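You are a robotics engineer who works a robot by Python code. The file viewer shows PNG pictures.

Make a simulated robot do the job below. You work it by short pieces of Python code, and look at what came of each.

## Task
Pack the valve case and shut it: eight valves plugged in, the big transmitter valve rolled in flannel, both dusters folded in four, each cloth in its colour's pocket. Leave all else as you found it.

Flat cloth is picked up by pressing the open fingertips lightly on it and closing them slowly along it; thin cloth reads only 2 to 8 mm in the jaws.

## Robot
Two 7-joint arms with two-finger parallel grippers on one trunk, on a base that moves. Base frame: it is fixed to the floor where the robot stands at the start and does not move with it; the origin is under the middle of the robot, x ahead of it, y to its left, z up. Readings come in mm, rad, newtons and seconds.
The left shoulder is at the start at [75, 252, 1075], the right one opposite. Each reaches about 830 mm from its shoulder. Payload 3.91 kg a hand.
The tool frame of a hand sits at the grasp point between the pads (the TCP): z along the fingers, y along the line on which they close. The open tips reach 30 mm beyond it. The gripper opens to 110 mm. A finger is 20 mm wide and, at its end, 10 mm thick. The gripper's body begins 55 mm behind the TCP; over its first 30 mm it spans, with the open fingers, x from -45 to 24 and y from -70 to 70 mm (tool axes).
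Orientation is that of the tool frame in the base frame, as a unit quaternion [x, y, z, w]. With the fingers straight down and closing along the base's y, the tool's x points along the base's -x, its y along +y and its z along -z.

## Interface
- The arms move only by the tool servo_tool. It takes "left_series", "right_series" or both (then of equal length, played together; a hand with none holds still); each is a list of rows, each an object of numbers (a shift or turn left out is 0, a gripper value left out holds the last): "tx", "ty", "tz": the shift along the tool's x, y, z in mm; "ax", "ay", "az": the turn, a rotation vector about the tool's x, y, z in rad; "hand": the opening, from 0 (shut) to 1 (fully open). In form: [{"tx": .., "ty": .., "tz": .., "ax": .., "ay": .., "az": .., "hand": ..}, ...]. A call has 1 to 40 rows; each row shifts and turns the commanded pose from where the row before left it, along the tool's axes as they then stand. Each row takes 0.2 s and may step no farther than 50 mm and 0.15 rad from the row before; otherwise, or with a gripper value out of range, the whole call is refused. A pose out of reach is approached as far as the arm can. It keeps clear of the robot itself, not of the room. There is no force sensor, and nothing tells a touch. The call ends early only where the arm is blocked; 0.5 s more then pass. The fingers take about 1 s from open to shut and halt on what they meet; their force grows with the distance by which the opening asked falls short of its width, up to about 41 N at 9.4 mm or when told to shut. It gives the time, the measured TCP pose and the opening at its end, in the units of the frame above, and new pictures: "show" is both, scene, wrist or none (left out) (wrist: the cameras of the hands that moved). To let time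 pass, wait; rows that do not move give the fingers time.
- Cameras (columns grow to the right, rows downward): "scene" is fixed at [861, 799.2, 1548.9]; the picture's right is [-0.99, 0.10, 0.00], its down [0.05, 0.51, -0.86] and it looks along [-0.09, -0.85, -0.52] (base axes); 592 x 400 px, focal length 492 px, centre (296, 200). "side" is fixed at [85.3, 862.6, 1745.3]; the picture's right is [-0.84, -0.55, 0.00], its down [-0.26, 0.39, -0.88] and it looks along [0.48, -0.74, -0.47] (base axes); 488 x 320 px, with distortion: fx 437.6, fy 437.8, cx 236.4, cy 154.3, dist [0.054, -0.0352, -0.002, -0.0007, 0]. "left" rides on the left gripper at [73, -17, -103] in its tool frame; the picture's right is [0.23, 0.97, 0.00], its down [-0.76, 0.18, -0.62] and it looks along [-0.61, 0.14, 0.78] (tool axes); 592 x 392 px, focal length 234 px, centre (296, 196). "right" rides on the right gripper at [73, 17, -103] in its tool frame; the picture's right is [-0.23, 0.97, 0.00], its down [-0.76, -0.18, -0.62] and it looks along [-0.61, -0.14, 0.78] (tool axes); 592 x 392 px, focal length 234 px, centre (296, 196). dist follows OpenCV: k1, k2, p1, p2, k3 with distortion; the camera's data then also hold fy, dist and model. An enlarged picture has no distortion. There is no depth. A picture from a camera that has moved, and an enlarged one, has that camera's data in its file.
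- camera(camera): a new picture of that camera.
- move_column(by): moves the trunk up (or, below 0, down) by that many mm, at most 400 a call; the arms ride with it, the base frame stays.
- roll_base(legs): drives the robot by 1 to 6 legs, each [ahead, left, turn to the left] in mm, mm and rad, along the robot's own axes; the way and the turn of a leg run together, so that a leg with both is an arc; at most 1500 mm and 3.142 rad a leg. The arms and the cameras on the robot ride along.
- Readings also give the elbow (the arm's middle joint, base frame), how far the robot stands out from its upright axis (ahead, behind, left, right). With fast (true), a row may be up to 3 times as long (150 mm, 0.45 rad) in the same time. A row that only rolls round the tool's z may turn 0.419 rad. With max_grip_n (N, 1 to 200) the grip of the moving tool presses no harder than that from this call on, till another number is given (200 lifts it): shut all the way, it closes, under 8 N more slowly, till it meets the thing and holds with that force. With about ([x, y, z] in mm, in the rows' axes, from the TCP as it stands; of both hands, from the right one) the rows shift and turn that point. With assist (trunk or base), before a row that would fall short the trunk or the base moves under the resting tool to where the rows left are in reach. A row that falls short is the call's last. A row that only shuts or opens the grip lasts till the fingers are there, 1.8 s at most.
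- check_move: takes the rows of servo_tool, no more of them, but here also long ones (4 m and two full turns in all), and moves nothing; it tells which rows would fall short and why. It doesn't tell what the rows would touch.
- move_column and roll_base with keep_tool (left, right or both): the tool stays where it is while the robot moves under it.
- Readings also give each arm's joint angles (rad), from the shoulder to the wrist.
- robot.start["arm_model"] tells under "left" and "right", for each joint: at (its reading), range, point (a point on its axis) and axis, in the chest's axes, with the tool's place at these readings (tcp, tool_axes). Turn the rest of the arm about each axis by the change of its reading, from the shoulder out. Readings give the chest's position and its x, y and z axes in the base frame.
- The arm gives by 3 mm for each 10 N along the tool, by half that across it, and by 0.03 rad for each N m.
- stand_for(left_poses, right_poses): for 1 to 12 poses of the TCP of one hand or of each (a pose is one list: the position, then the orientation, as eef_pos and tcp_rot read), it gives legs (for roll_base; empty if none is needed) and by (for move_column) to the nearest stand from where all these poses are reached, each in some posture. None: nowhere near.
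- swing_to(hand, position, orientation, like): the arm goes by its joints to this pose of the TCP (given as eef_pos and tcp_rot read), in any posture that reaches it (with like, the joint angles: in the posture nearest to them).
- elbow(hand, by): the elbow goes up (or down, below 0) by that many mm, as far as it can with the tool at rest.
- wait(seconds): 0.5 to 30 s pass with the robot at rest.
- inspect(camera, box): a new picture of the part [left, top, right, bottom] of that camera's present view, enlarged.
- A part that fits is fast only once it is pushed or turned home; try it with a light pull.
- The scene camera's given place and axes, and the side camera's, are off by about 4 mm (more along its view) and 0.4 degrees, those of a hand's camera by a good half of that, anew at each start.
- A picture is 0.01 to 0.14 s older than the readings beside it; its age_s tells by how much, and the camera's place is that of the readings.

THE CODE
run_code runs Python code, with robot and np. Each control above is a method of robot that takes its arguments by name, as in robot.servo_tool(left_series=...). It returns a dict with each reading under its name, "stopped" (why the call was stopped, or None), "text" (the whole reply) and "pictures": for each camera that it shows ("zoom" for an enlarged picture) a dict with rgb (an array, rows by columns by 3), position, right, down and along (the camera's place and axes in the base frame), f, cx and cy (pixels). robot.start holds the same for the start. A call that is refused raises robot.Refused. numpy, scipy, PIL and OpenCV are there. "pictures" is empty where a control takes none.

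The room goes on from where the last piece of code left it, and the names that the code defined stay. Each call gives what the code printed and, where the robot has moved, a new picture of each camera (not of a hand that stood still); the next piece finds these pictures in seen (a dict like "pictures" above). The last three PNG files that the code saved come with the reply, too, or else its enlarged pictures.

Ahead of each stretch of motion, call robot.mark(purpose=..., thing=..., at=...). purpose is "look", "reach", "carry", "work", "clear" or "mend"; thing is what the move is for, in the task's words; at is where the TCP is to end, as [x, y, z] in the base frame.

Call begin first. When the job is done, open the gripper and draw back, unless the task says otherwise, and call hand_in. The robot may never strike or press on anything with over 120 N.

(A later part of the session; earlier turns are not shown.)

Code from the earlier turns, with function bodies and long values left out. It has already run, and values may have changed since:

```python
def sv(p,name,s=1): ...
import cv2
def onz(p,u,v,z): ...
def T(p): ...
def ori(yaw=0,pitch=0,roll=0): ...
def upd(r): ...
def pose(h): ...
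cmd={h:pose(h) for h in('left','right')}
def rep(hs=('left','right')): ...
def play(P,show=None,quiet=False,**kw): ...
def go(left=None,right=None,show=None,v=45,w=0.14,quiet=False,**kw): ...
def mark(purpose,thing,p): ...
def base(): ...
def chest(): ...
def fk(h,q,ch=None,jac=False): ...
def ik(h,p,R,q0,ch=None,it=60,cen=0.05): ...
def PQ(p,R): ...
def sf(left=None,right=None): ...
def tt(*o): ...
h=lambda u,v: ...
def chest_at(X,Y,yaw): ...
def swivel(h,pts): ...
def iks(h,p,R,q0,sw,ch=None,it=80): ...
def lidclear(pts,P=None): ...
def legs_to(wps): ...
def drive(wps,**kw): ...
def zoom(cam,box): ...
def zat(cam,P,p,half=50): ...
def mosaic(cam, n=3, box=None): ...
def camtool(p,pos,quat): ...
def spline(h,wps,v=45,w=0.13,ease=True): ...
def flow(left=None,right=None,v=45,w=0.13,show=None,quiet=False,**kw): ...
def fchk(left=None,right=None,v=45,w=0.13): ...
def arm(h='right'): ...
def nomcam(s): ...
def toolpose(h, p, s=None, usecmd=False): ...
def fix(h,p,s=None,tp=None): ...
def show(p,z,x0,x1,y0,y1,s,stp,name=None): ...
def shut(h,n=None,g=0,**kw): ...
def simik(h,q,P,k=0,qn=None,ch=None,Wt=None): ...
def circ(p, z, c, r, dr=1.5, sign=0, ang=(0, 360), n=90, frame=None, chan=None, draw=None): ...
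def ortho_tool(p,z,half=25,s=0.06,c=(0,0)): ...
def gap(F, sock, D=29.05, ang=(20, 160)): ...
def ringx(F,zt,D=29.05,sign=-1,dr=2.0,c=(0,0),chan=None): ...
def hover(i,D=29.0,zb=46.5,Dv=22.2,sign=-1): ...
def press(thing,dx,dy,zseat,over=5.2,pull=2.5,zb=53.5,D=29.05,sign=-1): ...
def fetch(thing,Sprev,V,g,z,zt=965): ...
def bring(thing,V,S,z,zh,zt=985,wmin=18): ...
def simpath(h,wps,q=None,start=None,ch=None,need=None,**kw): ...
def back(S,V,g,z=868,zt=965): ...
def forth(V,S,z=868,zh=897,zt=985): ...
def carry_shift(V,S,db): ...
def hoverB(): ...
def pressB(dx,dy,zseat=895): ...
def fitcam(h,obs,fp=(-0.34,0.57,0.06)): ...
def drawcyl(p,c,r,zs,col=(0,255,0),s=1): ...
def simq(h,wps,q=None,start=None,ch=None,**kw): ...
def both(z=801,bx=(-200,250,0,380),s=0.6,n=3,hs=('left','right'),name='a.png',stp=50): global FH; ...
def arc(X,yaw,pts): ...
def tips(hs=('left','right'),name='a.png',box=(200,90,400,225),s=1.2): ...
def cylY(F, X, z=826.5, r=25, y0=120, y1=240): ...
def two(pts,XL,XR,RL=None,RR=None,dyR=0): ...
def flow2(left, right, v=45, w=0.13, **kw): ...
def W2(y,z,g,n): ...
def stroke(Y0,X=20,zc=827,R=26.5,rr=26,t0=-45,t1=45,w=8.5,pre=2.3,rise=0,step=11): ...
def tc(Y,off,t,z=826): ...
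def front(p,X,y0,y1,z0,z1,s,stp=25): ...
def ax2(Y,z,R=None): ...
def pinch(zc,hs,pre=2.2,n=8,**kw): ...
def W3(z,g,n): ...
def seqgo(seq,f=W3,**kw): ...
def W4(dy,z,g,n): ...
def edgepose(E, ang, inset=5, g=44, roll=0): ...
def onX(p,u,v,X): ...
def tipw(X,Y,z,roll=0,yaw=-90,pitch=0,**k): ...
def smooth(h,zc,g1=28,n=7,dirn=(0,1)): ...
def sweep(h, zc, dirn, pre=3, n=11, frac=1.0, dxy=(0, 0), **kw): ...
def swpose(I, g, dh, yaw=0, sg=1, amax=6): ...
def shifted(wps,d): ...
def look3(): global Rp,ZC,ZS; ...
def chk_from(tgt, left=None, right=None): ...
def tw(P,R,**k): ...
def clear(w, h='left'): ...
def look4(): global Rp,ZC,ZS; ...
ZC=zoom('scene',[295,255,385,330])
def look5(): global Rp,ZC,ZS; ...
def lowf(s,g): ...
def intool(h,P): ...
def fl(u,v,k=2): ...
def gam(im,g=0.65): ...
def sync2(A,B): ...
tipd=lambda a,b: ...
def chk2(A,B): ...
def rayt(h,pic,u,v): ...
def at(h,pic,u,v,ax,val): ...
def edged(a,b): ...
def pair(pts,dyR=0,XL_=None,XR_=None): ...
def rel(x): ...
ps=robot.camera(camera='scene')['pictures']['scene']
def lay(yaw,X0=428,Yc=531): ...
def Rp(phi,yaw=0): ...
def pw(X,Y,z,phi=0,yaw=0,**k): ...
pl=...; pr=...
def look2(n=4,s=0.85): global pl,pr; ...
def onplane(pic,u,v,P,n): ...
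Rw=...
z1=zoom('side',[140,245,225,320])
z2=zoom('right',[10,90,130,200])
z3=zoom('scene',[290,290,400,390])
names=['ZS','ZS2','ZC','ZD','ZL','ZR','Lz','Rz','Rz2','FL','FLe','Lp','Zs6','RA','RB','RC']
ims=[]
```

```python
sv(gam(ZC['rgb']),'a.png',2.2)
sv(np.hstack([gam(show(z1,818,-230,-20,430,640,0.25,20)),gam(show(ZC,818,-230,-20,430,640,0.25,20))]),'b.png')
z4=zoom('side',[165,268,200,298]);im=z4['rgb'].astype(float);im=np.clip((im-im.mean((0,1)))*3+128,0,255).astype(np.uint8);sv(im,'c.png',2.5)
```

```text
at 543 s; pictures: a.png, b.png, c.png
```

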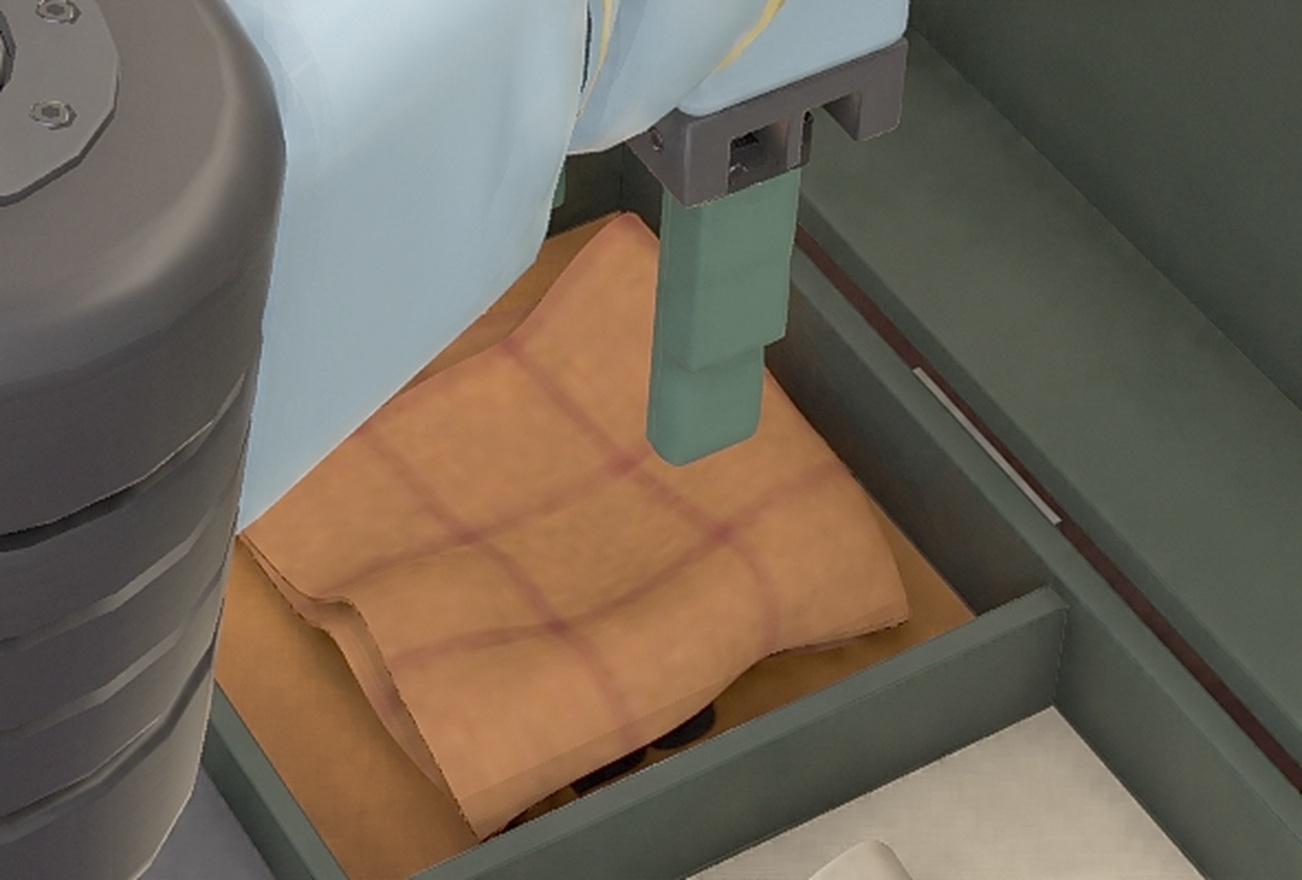

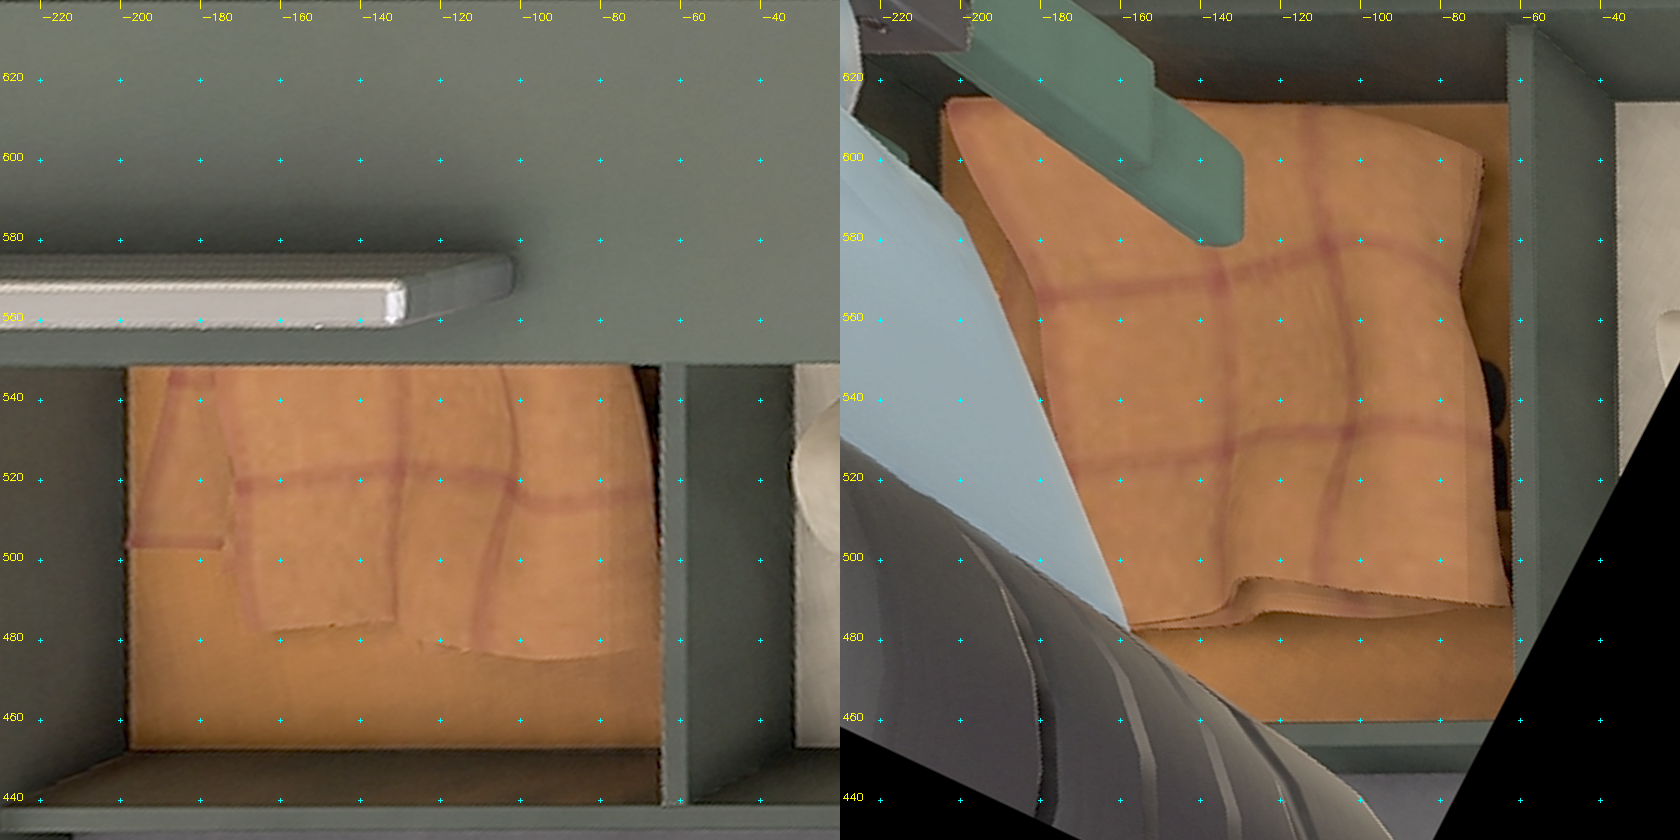

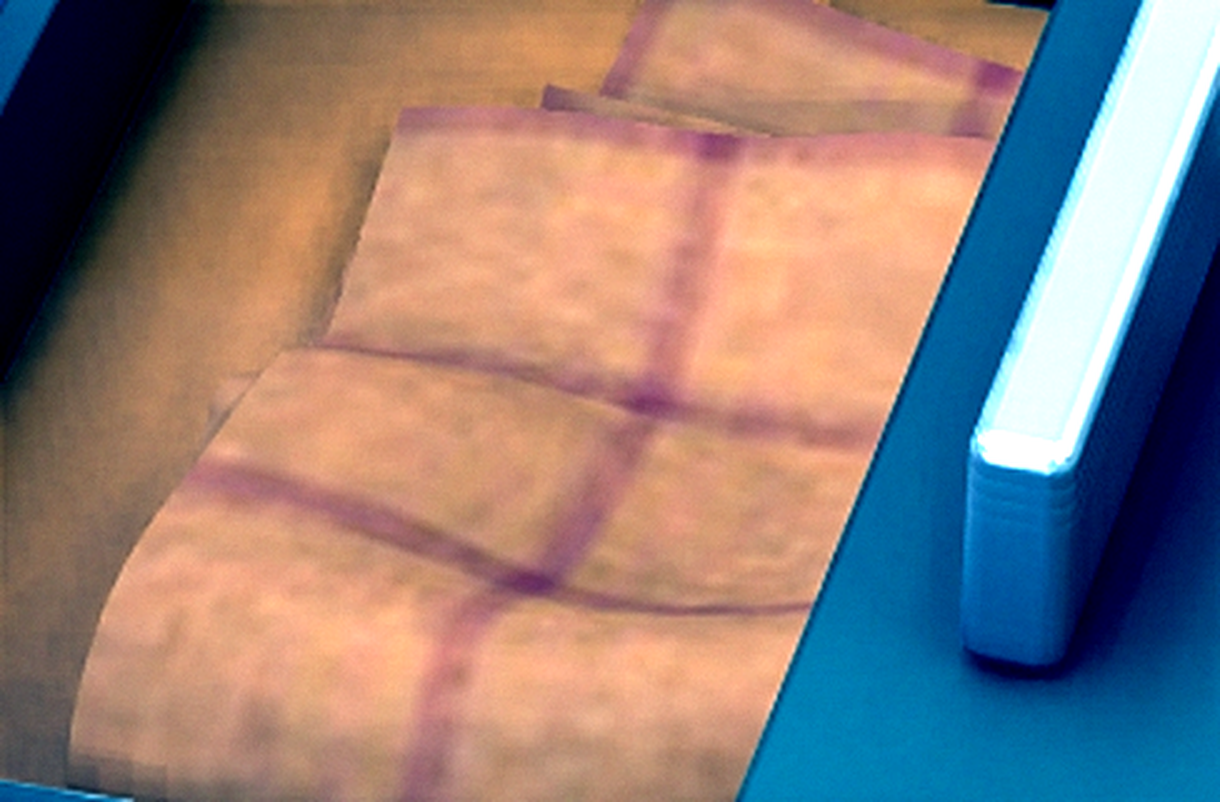

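```python
Lw=[tipw(0,425,1000,0,-25,15,g=40),tipw(-125,468,915,0,-3,3,g=5,v=35),tipw(-146,481,850,0,0,0,g=0,v=20)]
print([clear(w) for w in Lw],clear(tipw(-150,483,811,0,0,0)))
if fchk(left=Lw+[tipw(-146,483,810,0,0,0),tipw(-168,486,810,0,0,0)]):
    mark('mend','orange duster',Lw[-1]['p'])
    flow(left=Lw)
    pl=fix('left',mosaic('left',3,(120,0,470,260)))
    im=pl['rgb'].astype(float);sv(gam(pl['rgb']),'a.png',1.3)
    sv(gam(show(pl,815,-230,-40,430,620,0.2,10)),'b.png')
```

```text
[(190, 229, 276), (118, 152, 199), (71, 88, 135)] (44, 49, 96)
15 rows: every row is in reach
t 546.7
left [-145.5  480.3  880.2] err [ 0.5 -0.7  0.2] rot err [-0.1 -0.1  0.1] open 0.0 q [1.8, 0.76, -2.13, 1.23, 1.78, -1.05, 0.42] elb [-228.3  223.8 1219.8]
at 547 s; pictures: scene, left, side, a.png, b.png
```

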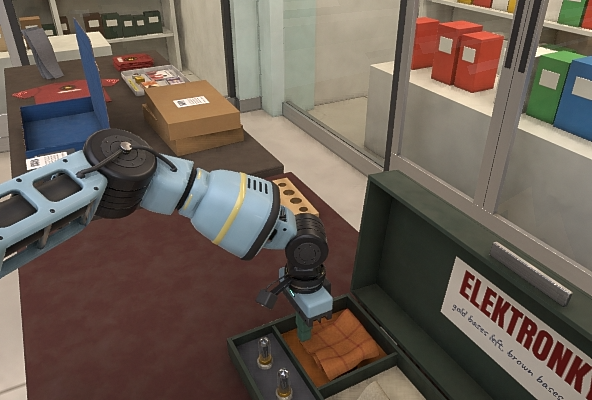

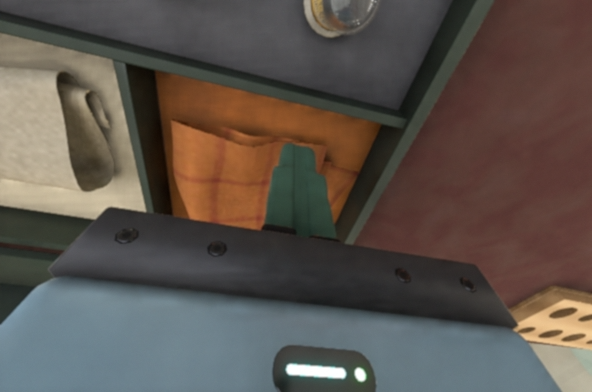

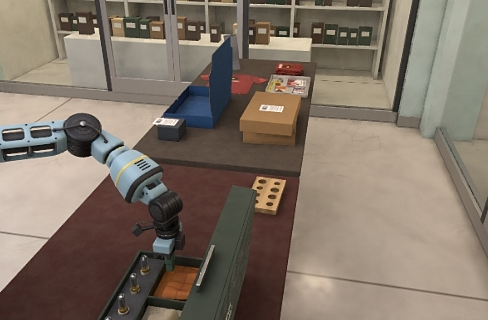

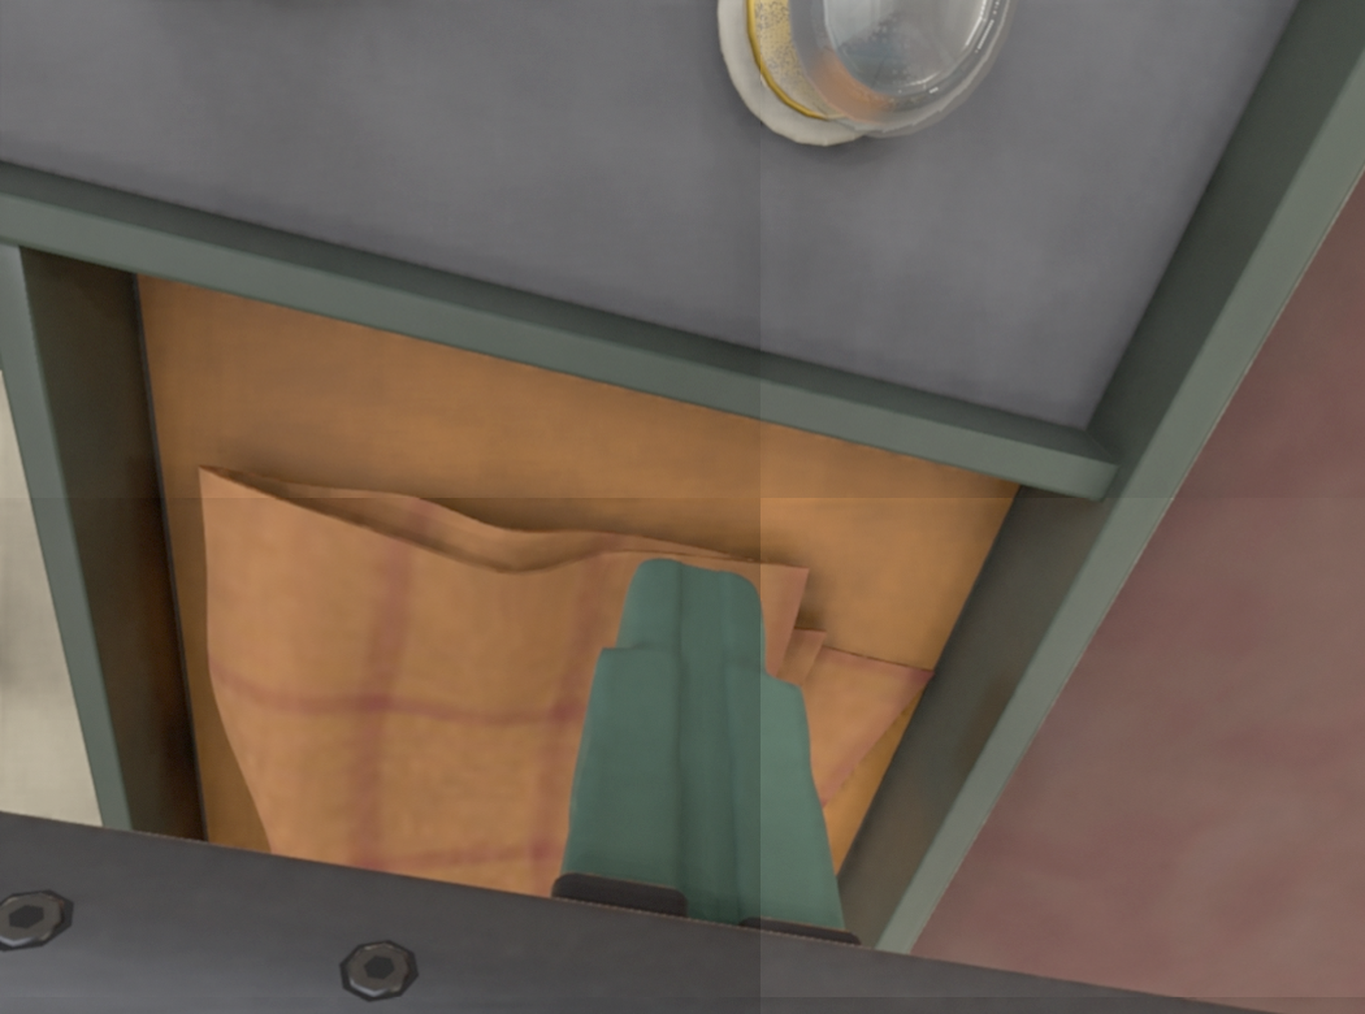

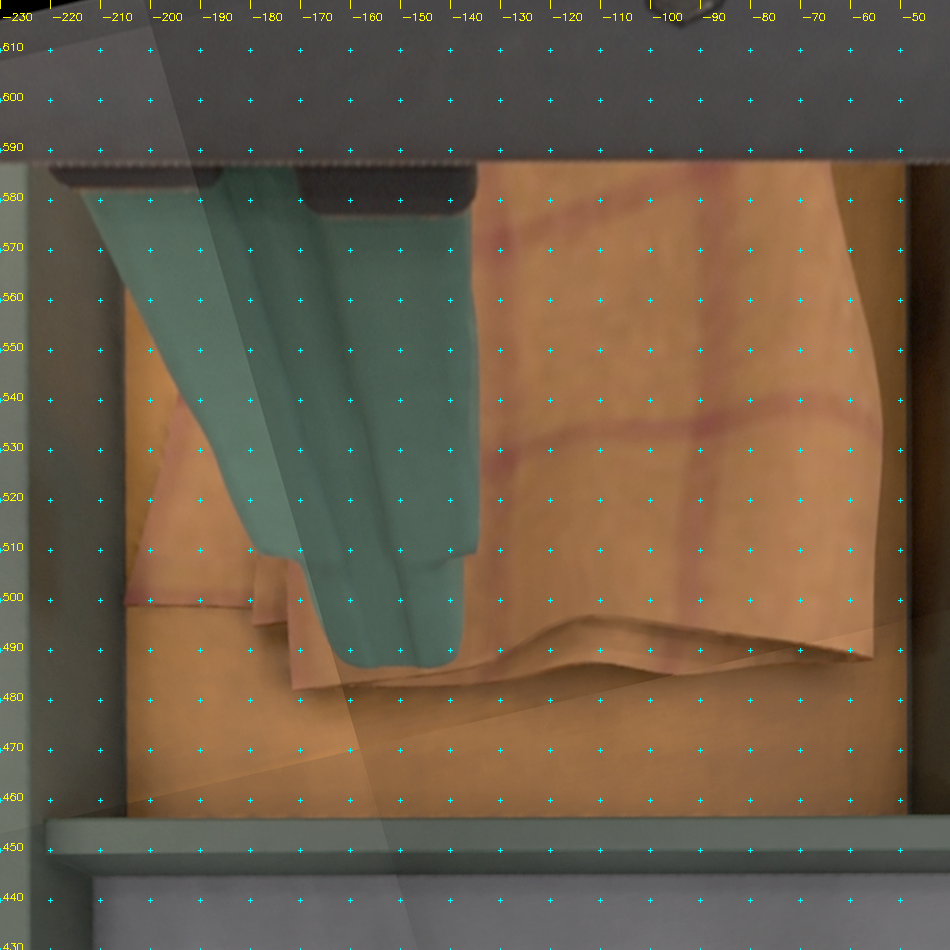

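```python
mark('mend','orange duster',tipw(-168,486,812,0,0)['p'])
flow(left=[tipw(-150,482,824,0,0,v=12),tipw(-151,482.5,813,0,0,v=5)])
zc=813
for i in range(3):
    e=pose('left')[0][2]-cmd['left'][0][2]
    if e>1.8: break
    zc-=1.5;play({'left':[(tipw(-151,482.5,zc,0,0)['p'],ori(0),0.0)]})
z=zoom('left',[220,110,380,230]);sv(gam(z['rgb']),'a.png',1.5)
z=zoom('scene',[280,300,390,390]);sv(gam(z['rgb']),'b.png',1.8)
```

```text
t 548.3
left [-150.8  481.3  846. ] err [ 0.2 -1.2  3. ] rot err [0.  0.  0.1] open 0.0 q [1.7, 0.72, -2.11, 1.13, 1.78, -1.0, 0.37] elb [-220.9  229.6 1193.2]
at 548 s; pictures: scene, left, side, a.png, b.png
```

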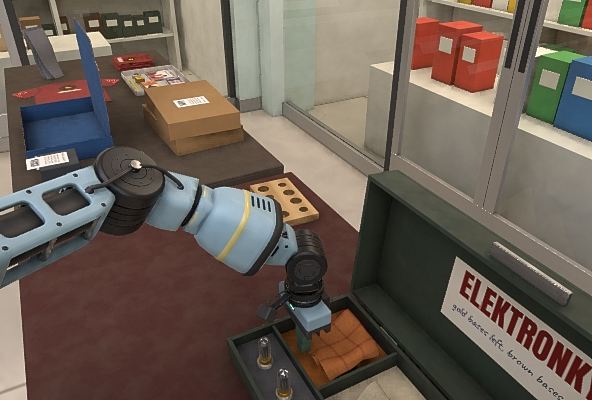

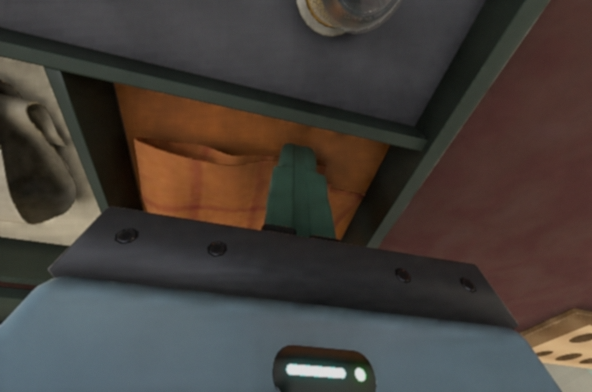

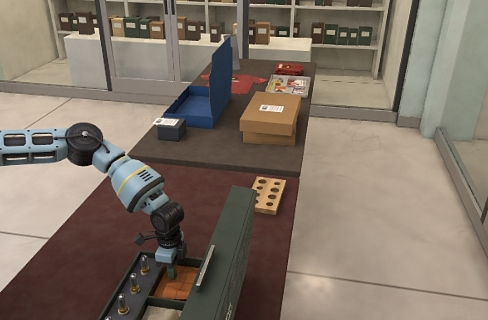

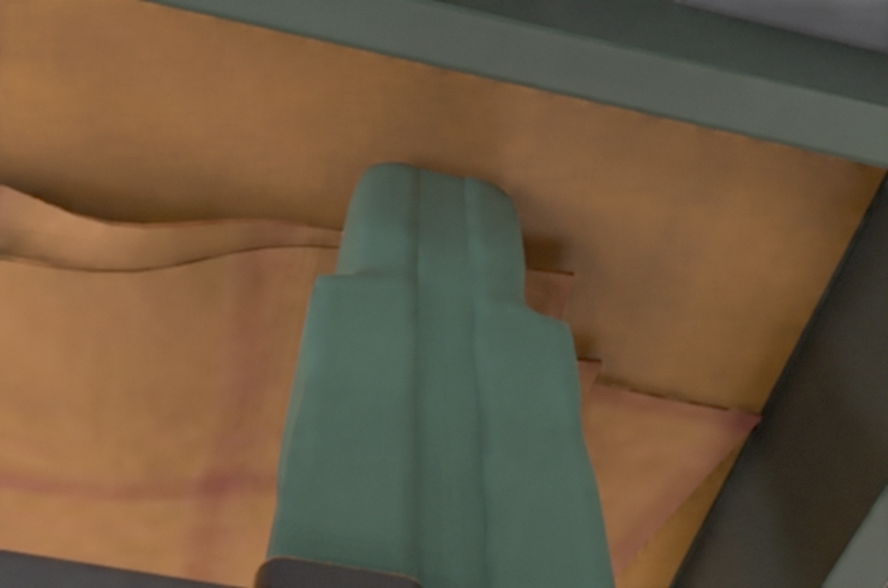

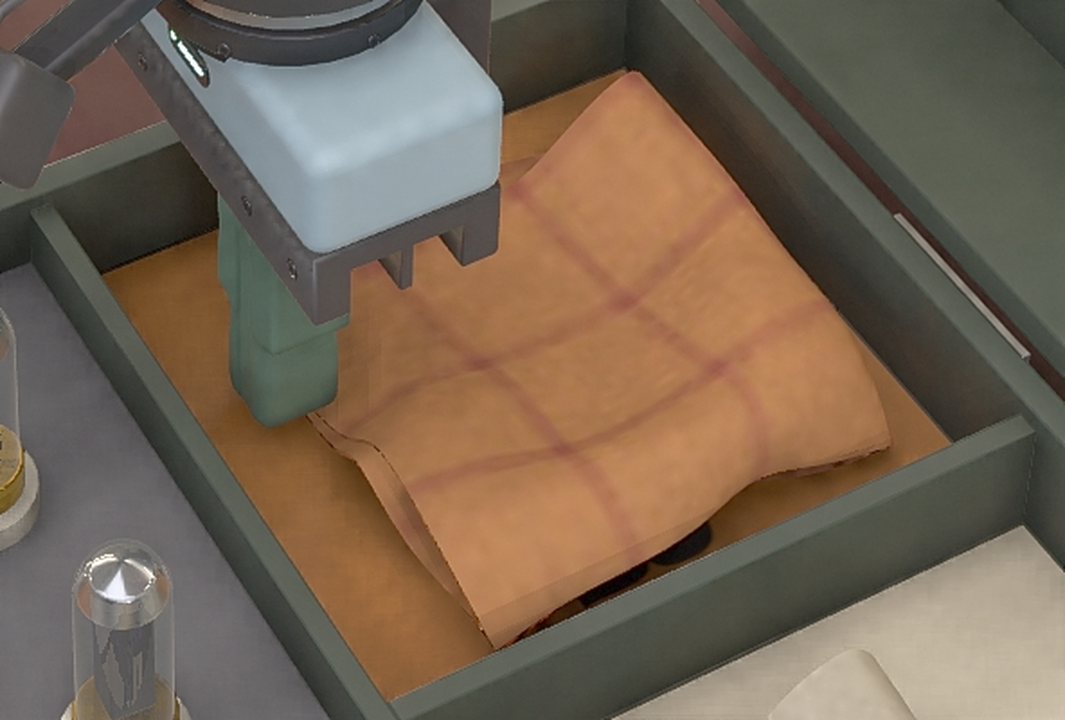

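```python
play({'left':[(tipw(-151,483,811.5,0,0)['p'],ori(0),0.0),(tipw(-151,483,810.5,0,0)['p'],ori(0),0.0)]})
e=pose('left')[0][2]-cmd['left'][0][2];print(e)
zc=810.5
flow(left=[tipw(-169,487,zc,0,0,v=3.5)])
z=zoom('left',[220,110,380,230]);sv(gam(z['rgb']),'a.png',1.5)
z=zoom('scene',[280,300,390,390]);sv(gam(z['rgb']),'b.png',1.8)
z=zoom('side',[150,260,205,305]);sv(gam(z['rgb']),'c.png',2)
```

```text
t 548.9
left [-150.7  482.3  845.1] err [ 0.3 -0.7  4.6] rot err [0.1 0.1 0.1] open 0.0 q [1.7, 0.72, -2.1, 1.12, 1.78, -1.0, 0.37] elb [-219.9  227.3 1191.7]
4.600000000000023
t 550.7
left [-167.2  488.1  844.6] err [1.8 1.1 4.1] rot err [ 0.2 -0.3 -0. ] open 0.0 q [1.7, 0.72, -2.12, 1.07, 1.82, -1.0, 0.3] elb [-217.7  229.7 1193.8]
at 551 s; pictures: scene, left, side, a.png, b.png, c.png
```

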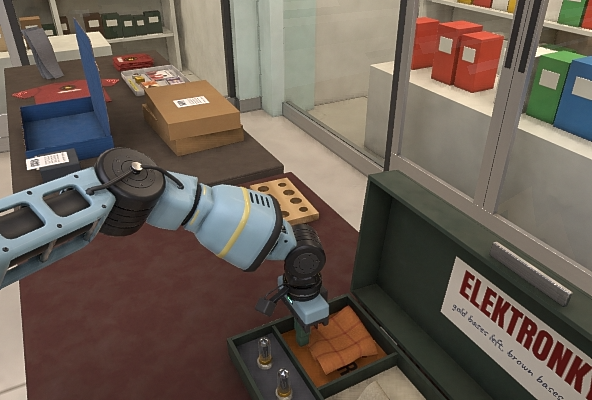

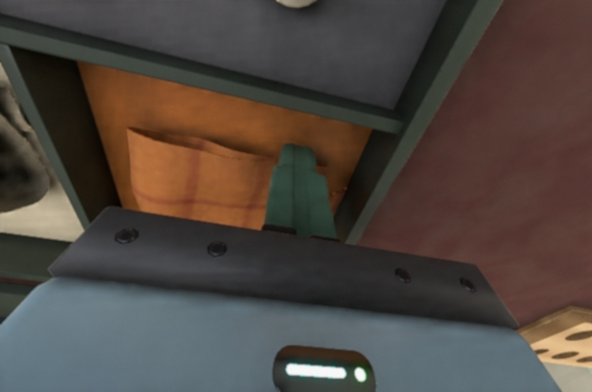

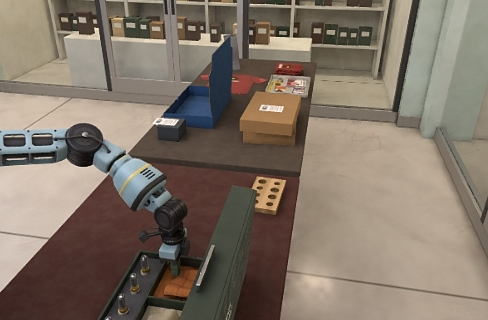

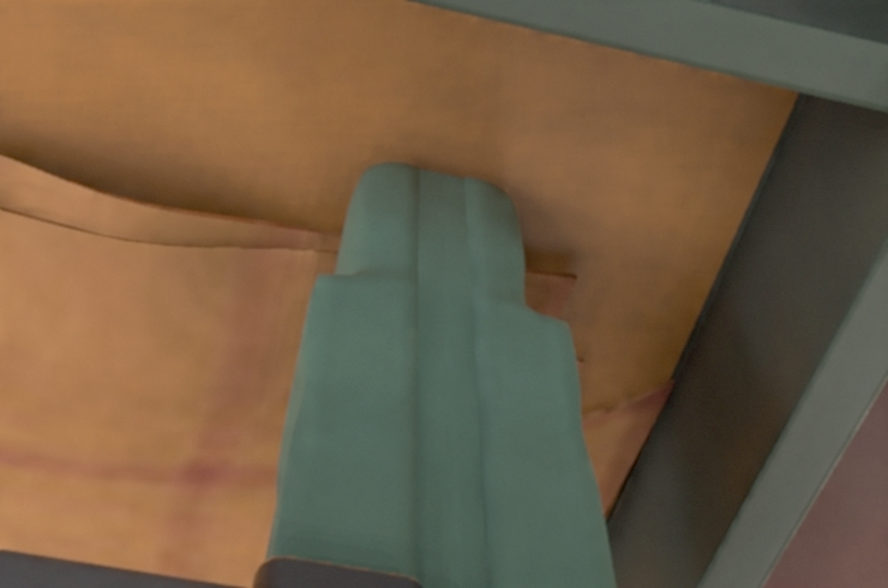

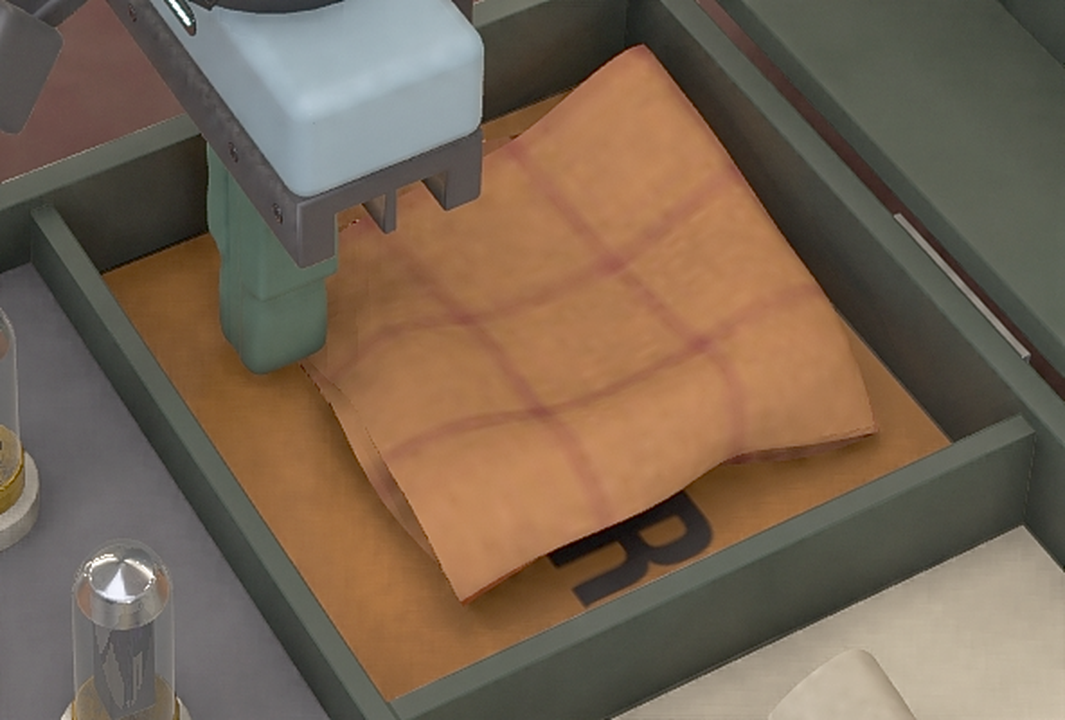

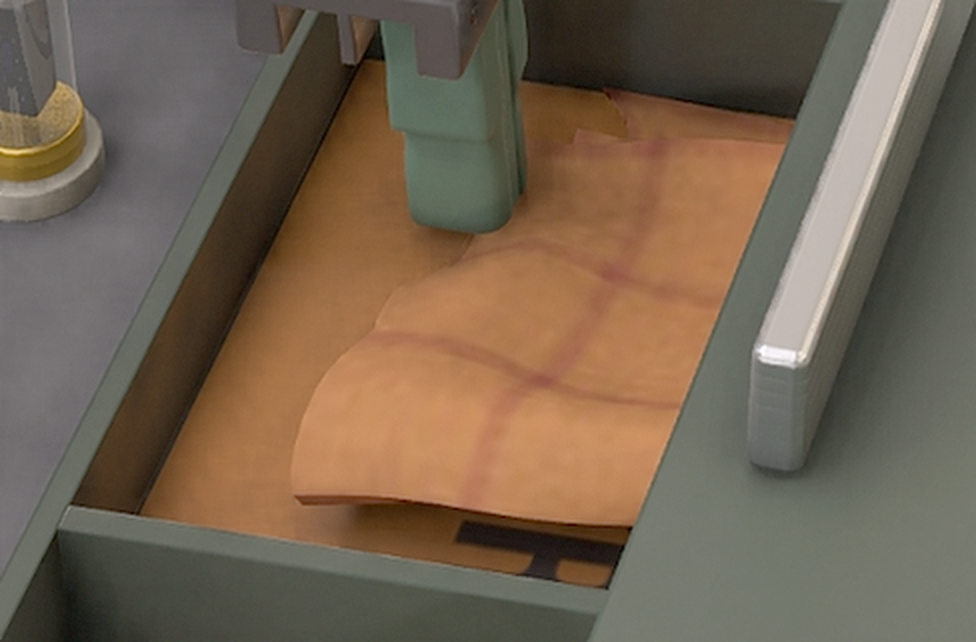

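```python
Lw=[tipw(-168,487,824,0,0,v=7),tipw(-150,478,880,0,0,4,g=10,v=20),tipw(-110,470,950,0,0,10,g=24,v=30)]
mark('clear','orange duster',Lw[-1]['p'])
flow(left=Lw)
pl=fix('left',mosaic('left',3,(120,0,470,260)))
sv(gam(pl['rgb']),'a.png',1.3)
zs=zoom('scene',[280,300,390,390]);sv(gam(zs['rgb']),'b.png',1.8)
zd=zoom('side',[150,260,205,305]);sv(gam(zd['rgb']),'c.png',2)
```

```text
t 553.1
left [-110.1  463.3  978.7] err [-0.1 -1.5 -0.8] rot err [ 0.1  0.4 -0.1] open 24.2 q [2.05, 0.9, -2.14, 1.64, 1.58, -1.06, 0.72] elb [-263.4  186.7 1274.4]
at 553 s; pictures: scene, left, side, a.png, b.png, c.png
```

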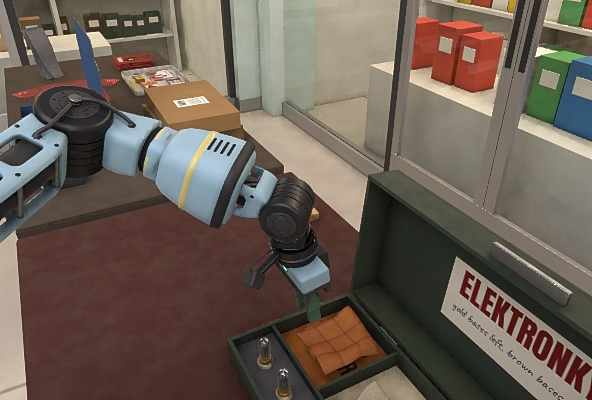

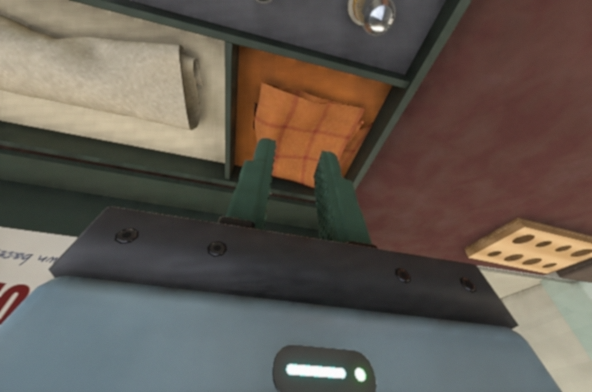

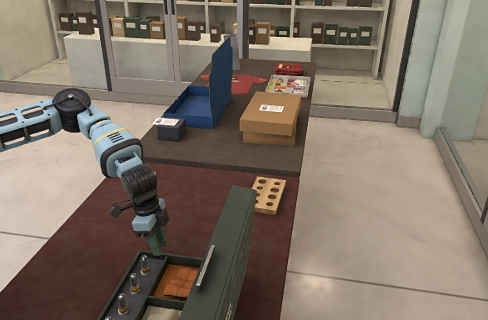

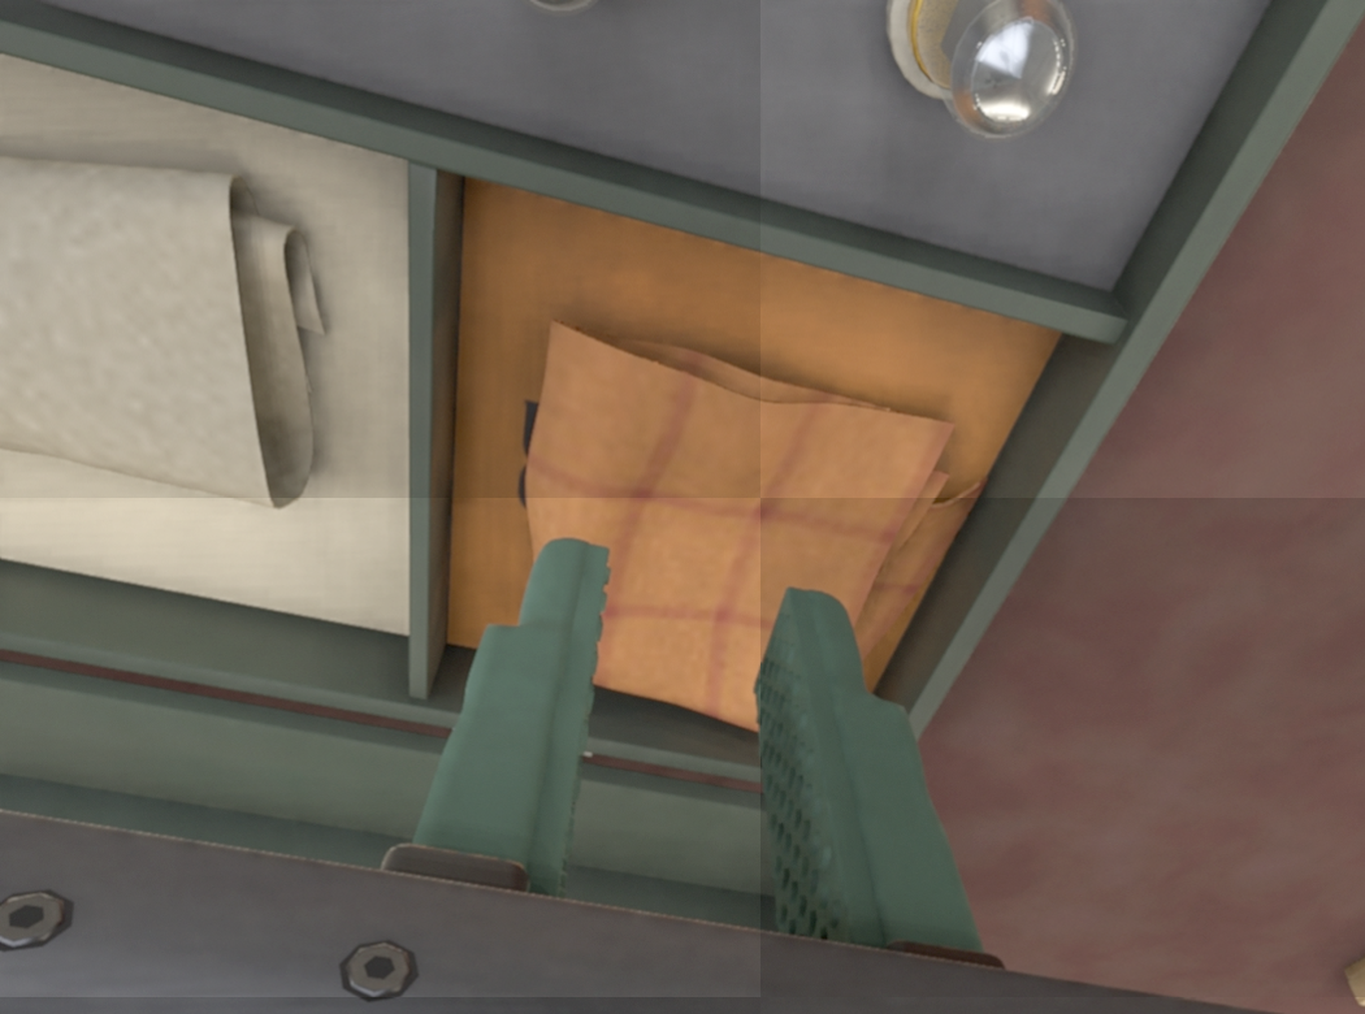

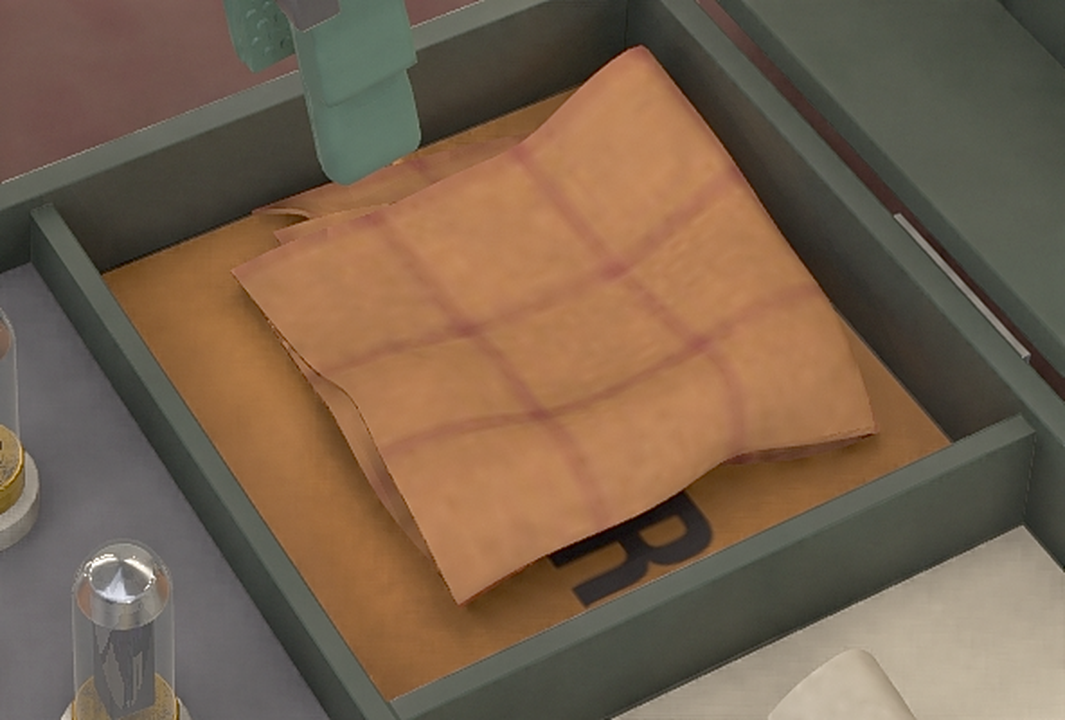

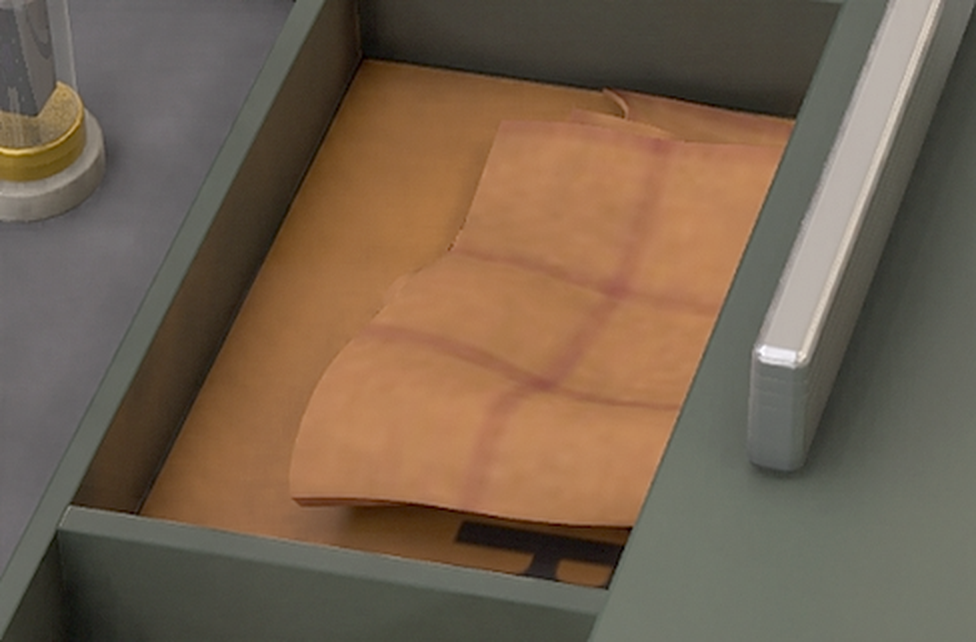

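```python
zr=fix('right',zoom('right',[10,90,90,150]));sv(gam(zr['rgb']),'a.png',1.5)
print(tt((zs,233/1.8,271/1.8),(pl,951/1.3,424/1.3)),tt((zs,252/1.8,211/1.8),(pl,980/1.3,483/1.3)),tt((zs,275/1.8,232/1.8),(pl,947/1.3,475/1.3)))
hs=zoom('scene',[480,230,592,315]);hd=zoom('side',[180,235,235,300])
sv(gam(hs['rgb']),'b.png',2);sv(gam(hd['rgb']),'c.png',2)
```

```text
(array([-186.3,  486.2,  821.3]), [0.8, 0.8]) (array([-202.6,  500.8,  820.7]), [0.1, 0.1]) (array([-191.6,  500.7,  822.6]), [1.0, 1.0])
at 553 s; pictures: a.png, b.png, c.png
```

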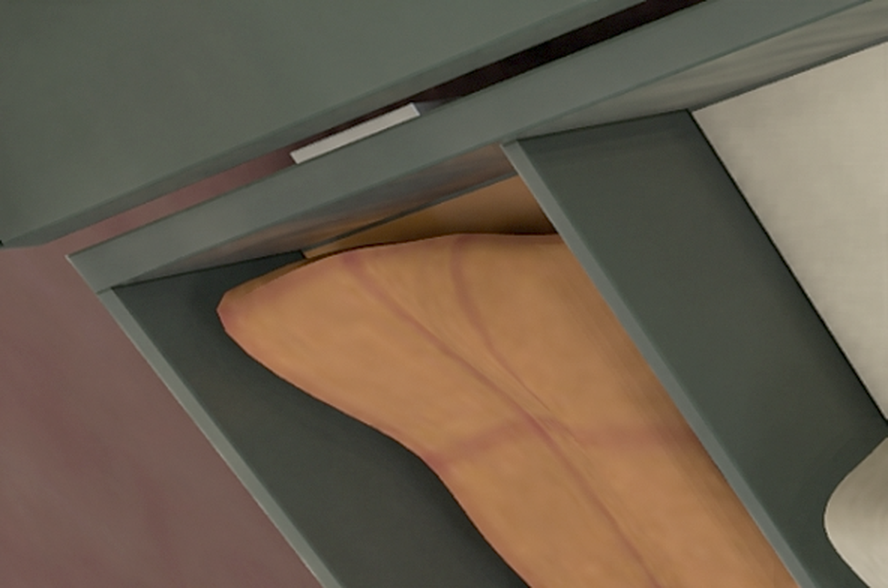

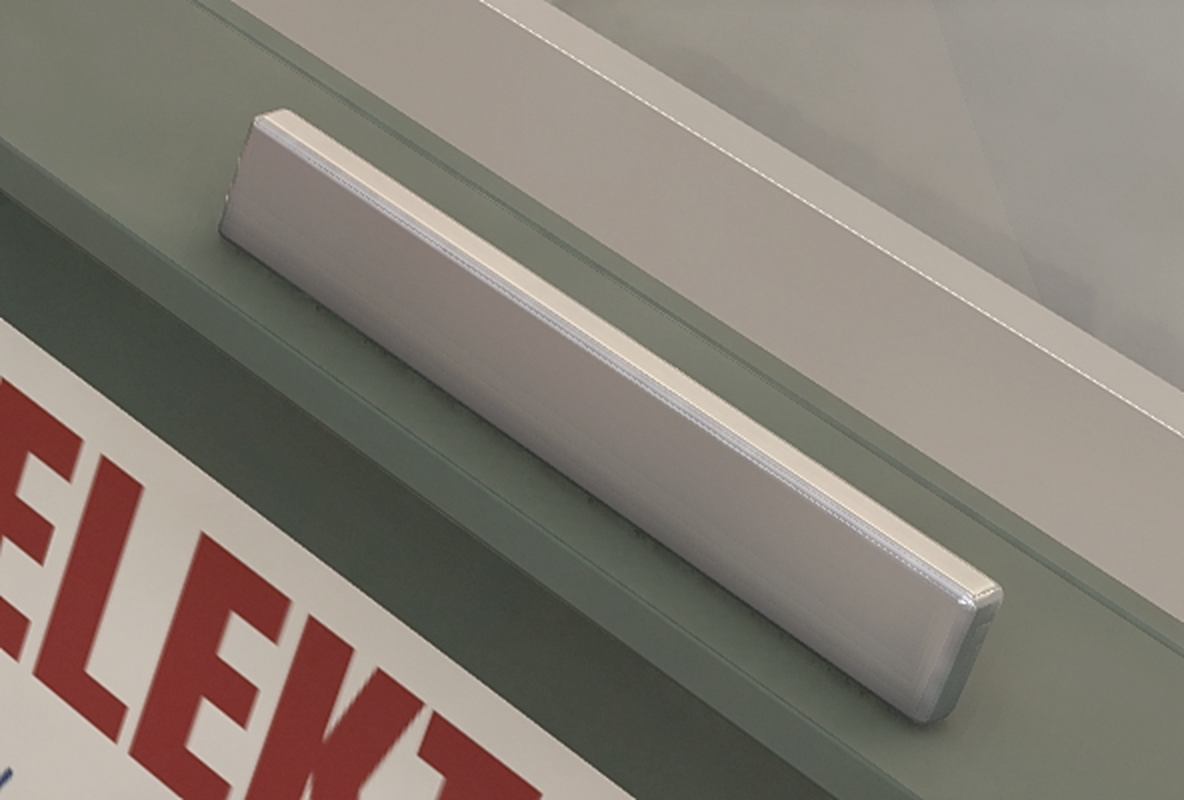

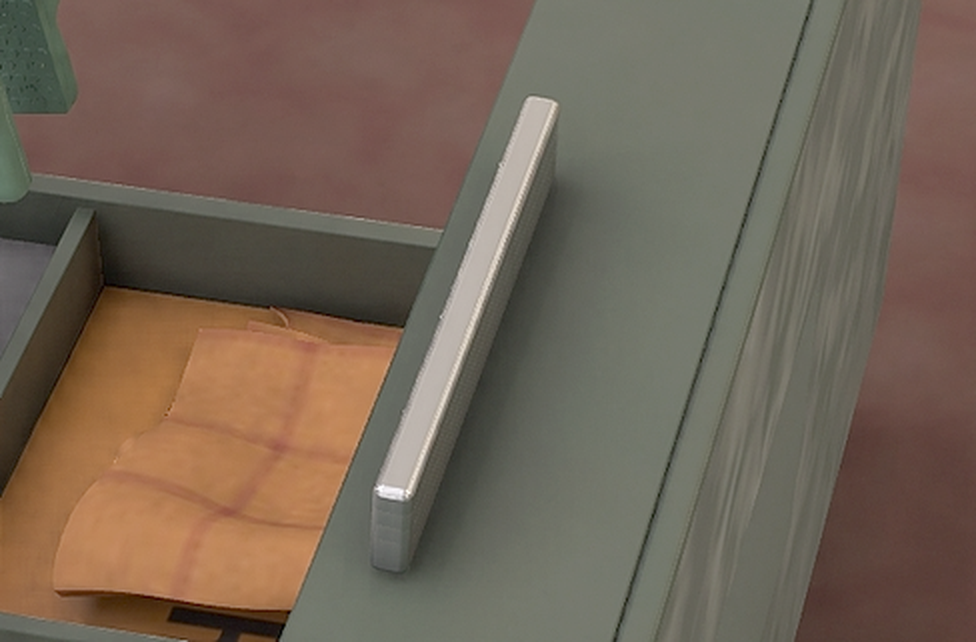

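```python
print('orange crease corner',tt((zs,638/1.8,46/1.8),(zr,220/1.5,305/1.5)))
def t2(a,b): return tt((hs,a[0]/2,a[1]/2),(hd,b[0]/2,b[1]/2))
print('top near front',t2((970,601),(376,487)),'top near back',t2((1001,589),(413,491)))
print('top far front',t2((255,120),(527,97)),'top far back',t2((288,109),(558,100)))
print('base near front',t2((925,722),(372,567)),'base near back',t2((950,712),(405,572)))
# lid lines: rim outer edge and back outer edge, on the scene rays vs side rays
def line3(p1,a,b,p2,c,d):
    def pl_(p,u,v):
        C=T(p['position']);r=[T(onz(p,x[0]/2,x[1]/2,900))-C for x in(u,v)];n=np.cross(*r);return n/np.linalg.norm(n),C
    n1,C1=pl_(p1,a,b);n2,C2=pl_(p2,c,d)
    return [np.linalg.solve(np.array([n1,n2,[1,0,0]]),[n1@C1,n2@C2,x]) for x in(60,180)]
print('rim',line3(hs,(0,135),(890,795),hd,(535,0),(280,640)))
print('outer',line3(hs,(235,0),(1183,618),hd,(845,0),(655,640)))
# hinge
zh=zoom('scene',[345,305,395,345]);sv(gam(zh['rgb']),'a.png',1.5)
zh2=fix('right',zoom('right',[170,0,330,80]));sv(gam(zh2['rgb']),'b.png',1.5)
ph=zoom('scene',[340,160,460,310]);sv(gam(ph['rgb']),'c.png',2)
```

```text
orange crease corner (array([-192. ,  606.2,  837.5]), [2.0, 2.0])
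top near front (array([ 181.5,  665.8, 1143. ]), [2.0, 2.0]) top near back (array([ 180.9,  672.7, 1142.2]), [1.6, 1.6])
top far front (array([  63. ,  664.6, 1141.9]), [2.7, 2.7]) top far back (array([  62.9,  671.3, 1141.9]), [2.5, 2.5])
base near front (array([ 182.4,  664.5, 1123.2]), [2.2, 2.2]) base near back (array([ 181.6,  670.7, 1122. ]), [1.9, 1.9])
rim [array([  60. ,  652.2, 1123.1]), array([ 180. ,  652.3, 1122. ])]
outer [array([  60. ,  719.9, 1118. ]), array([ 180. ,  720.7, 1118.6])]
at 553 s; pictures: a.png, b.png, c.png
```

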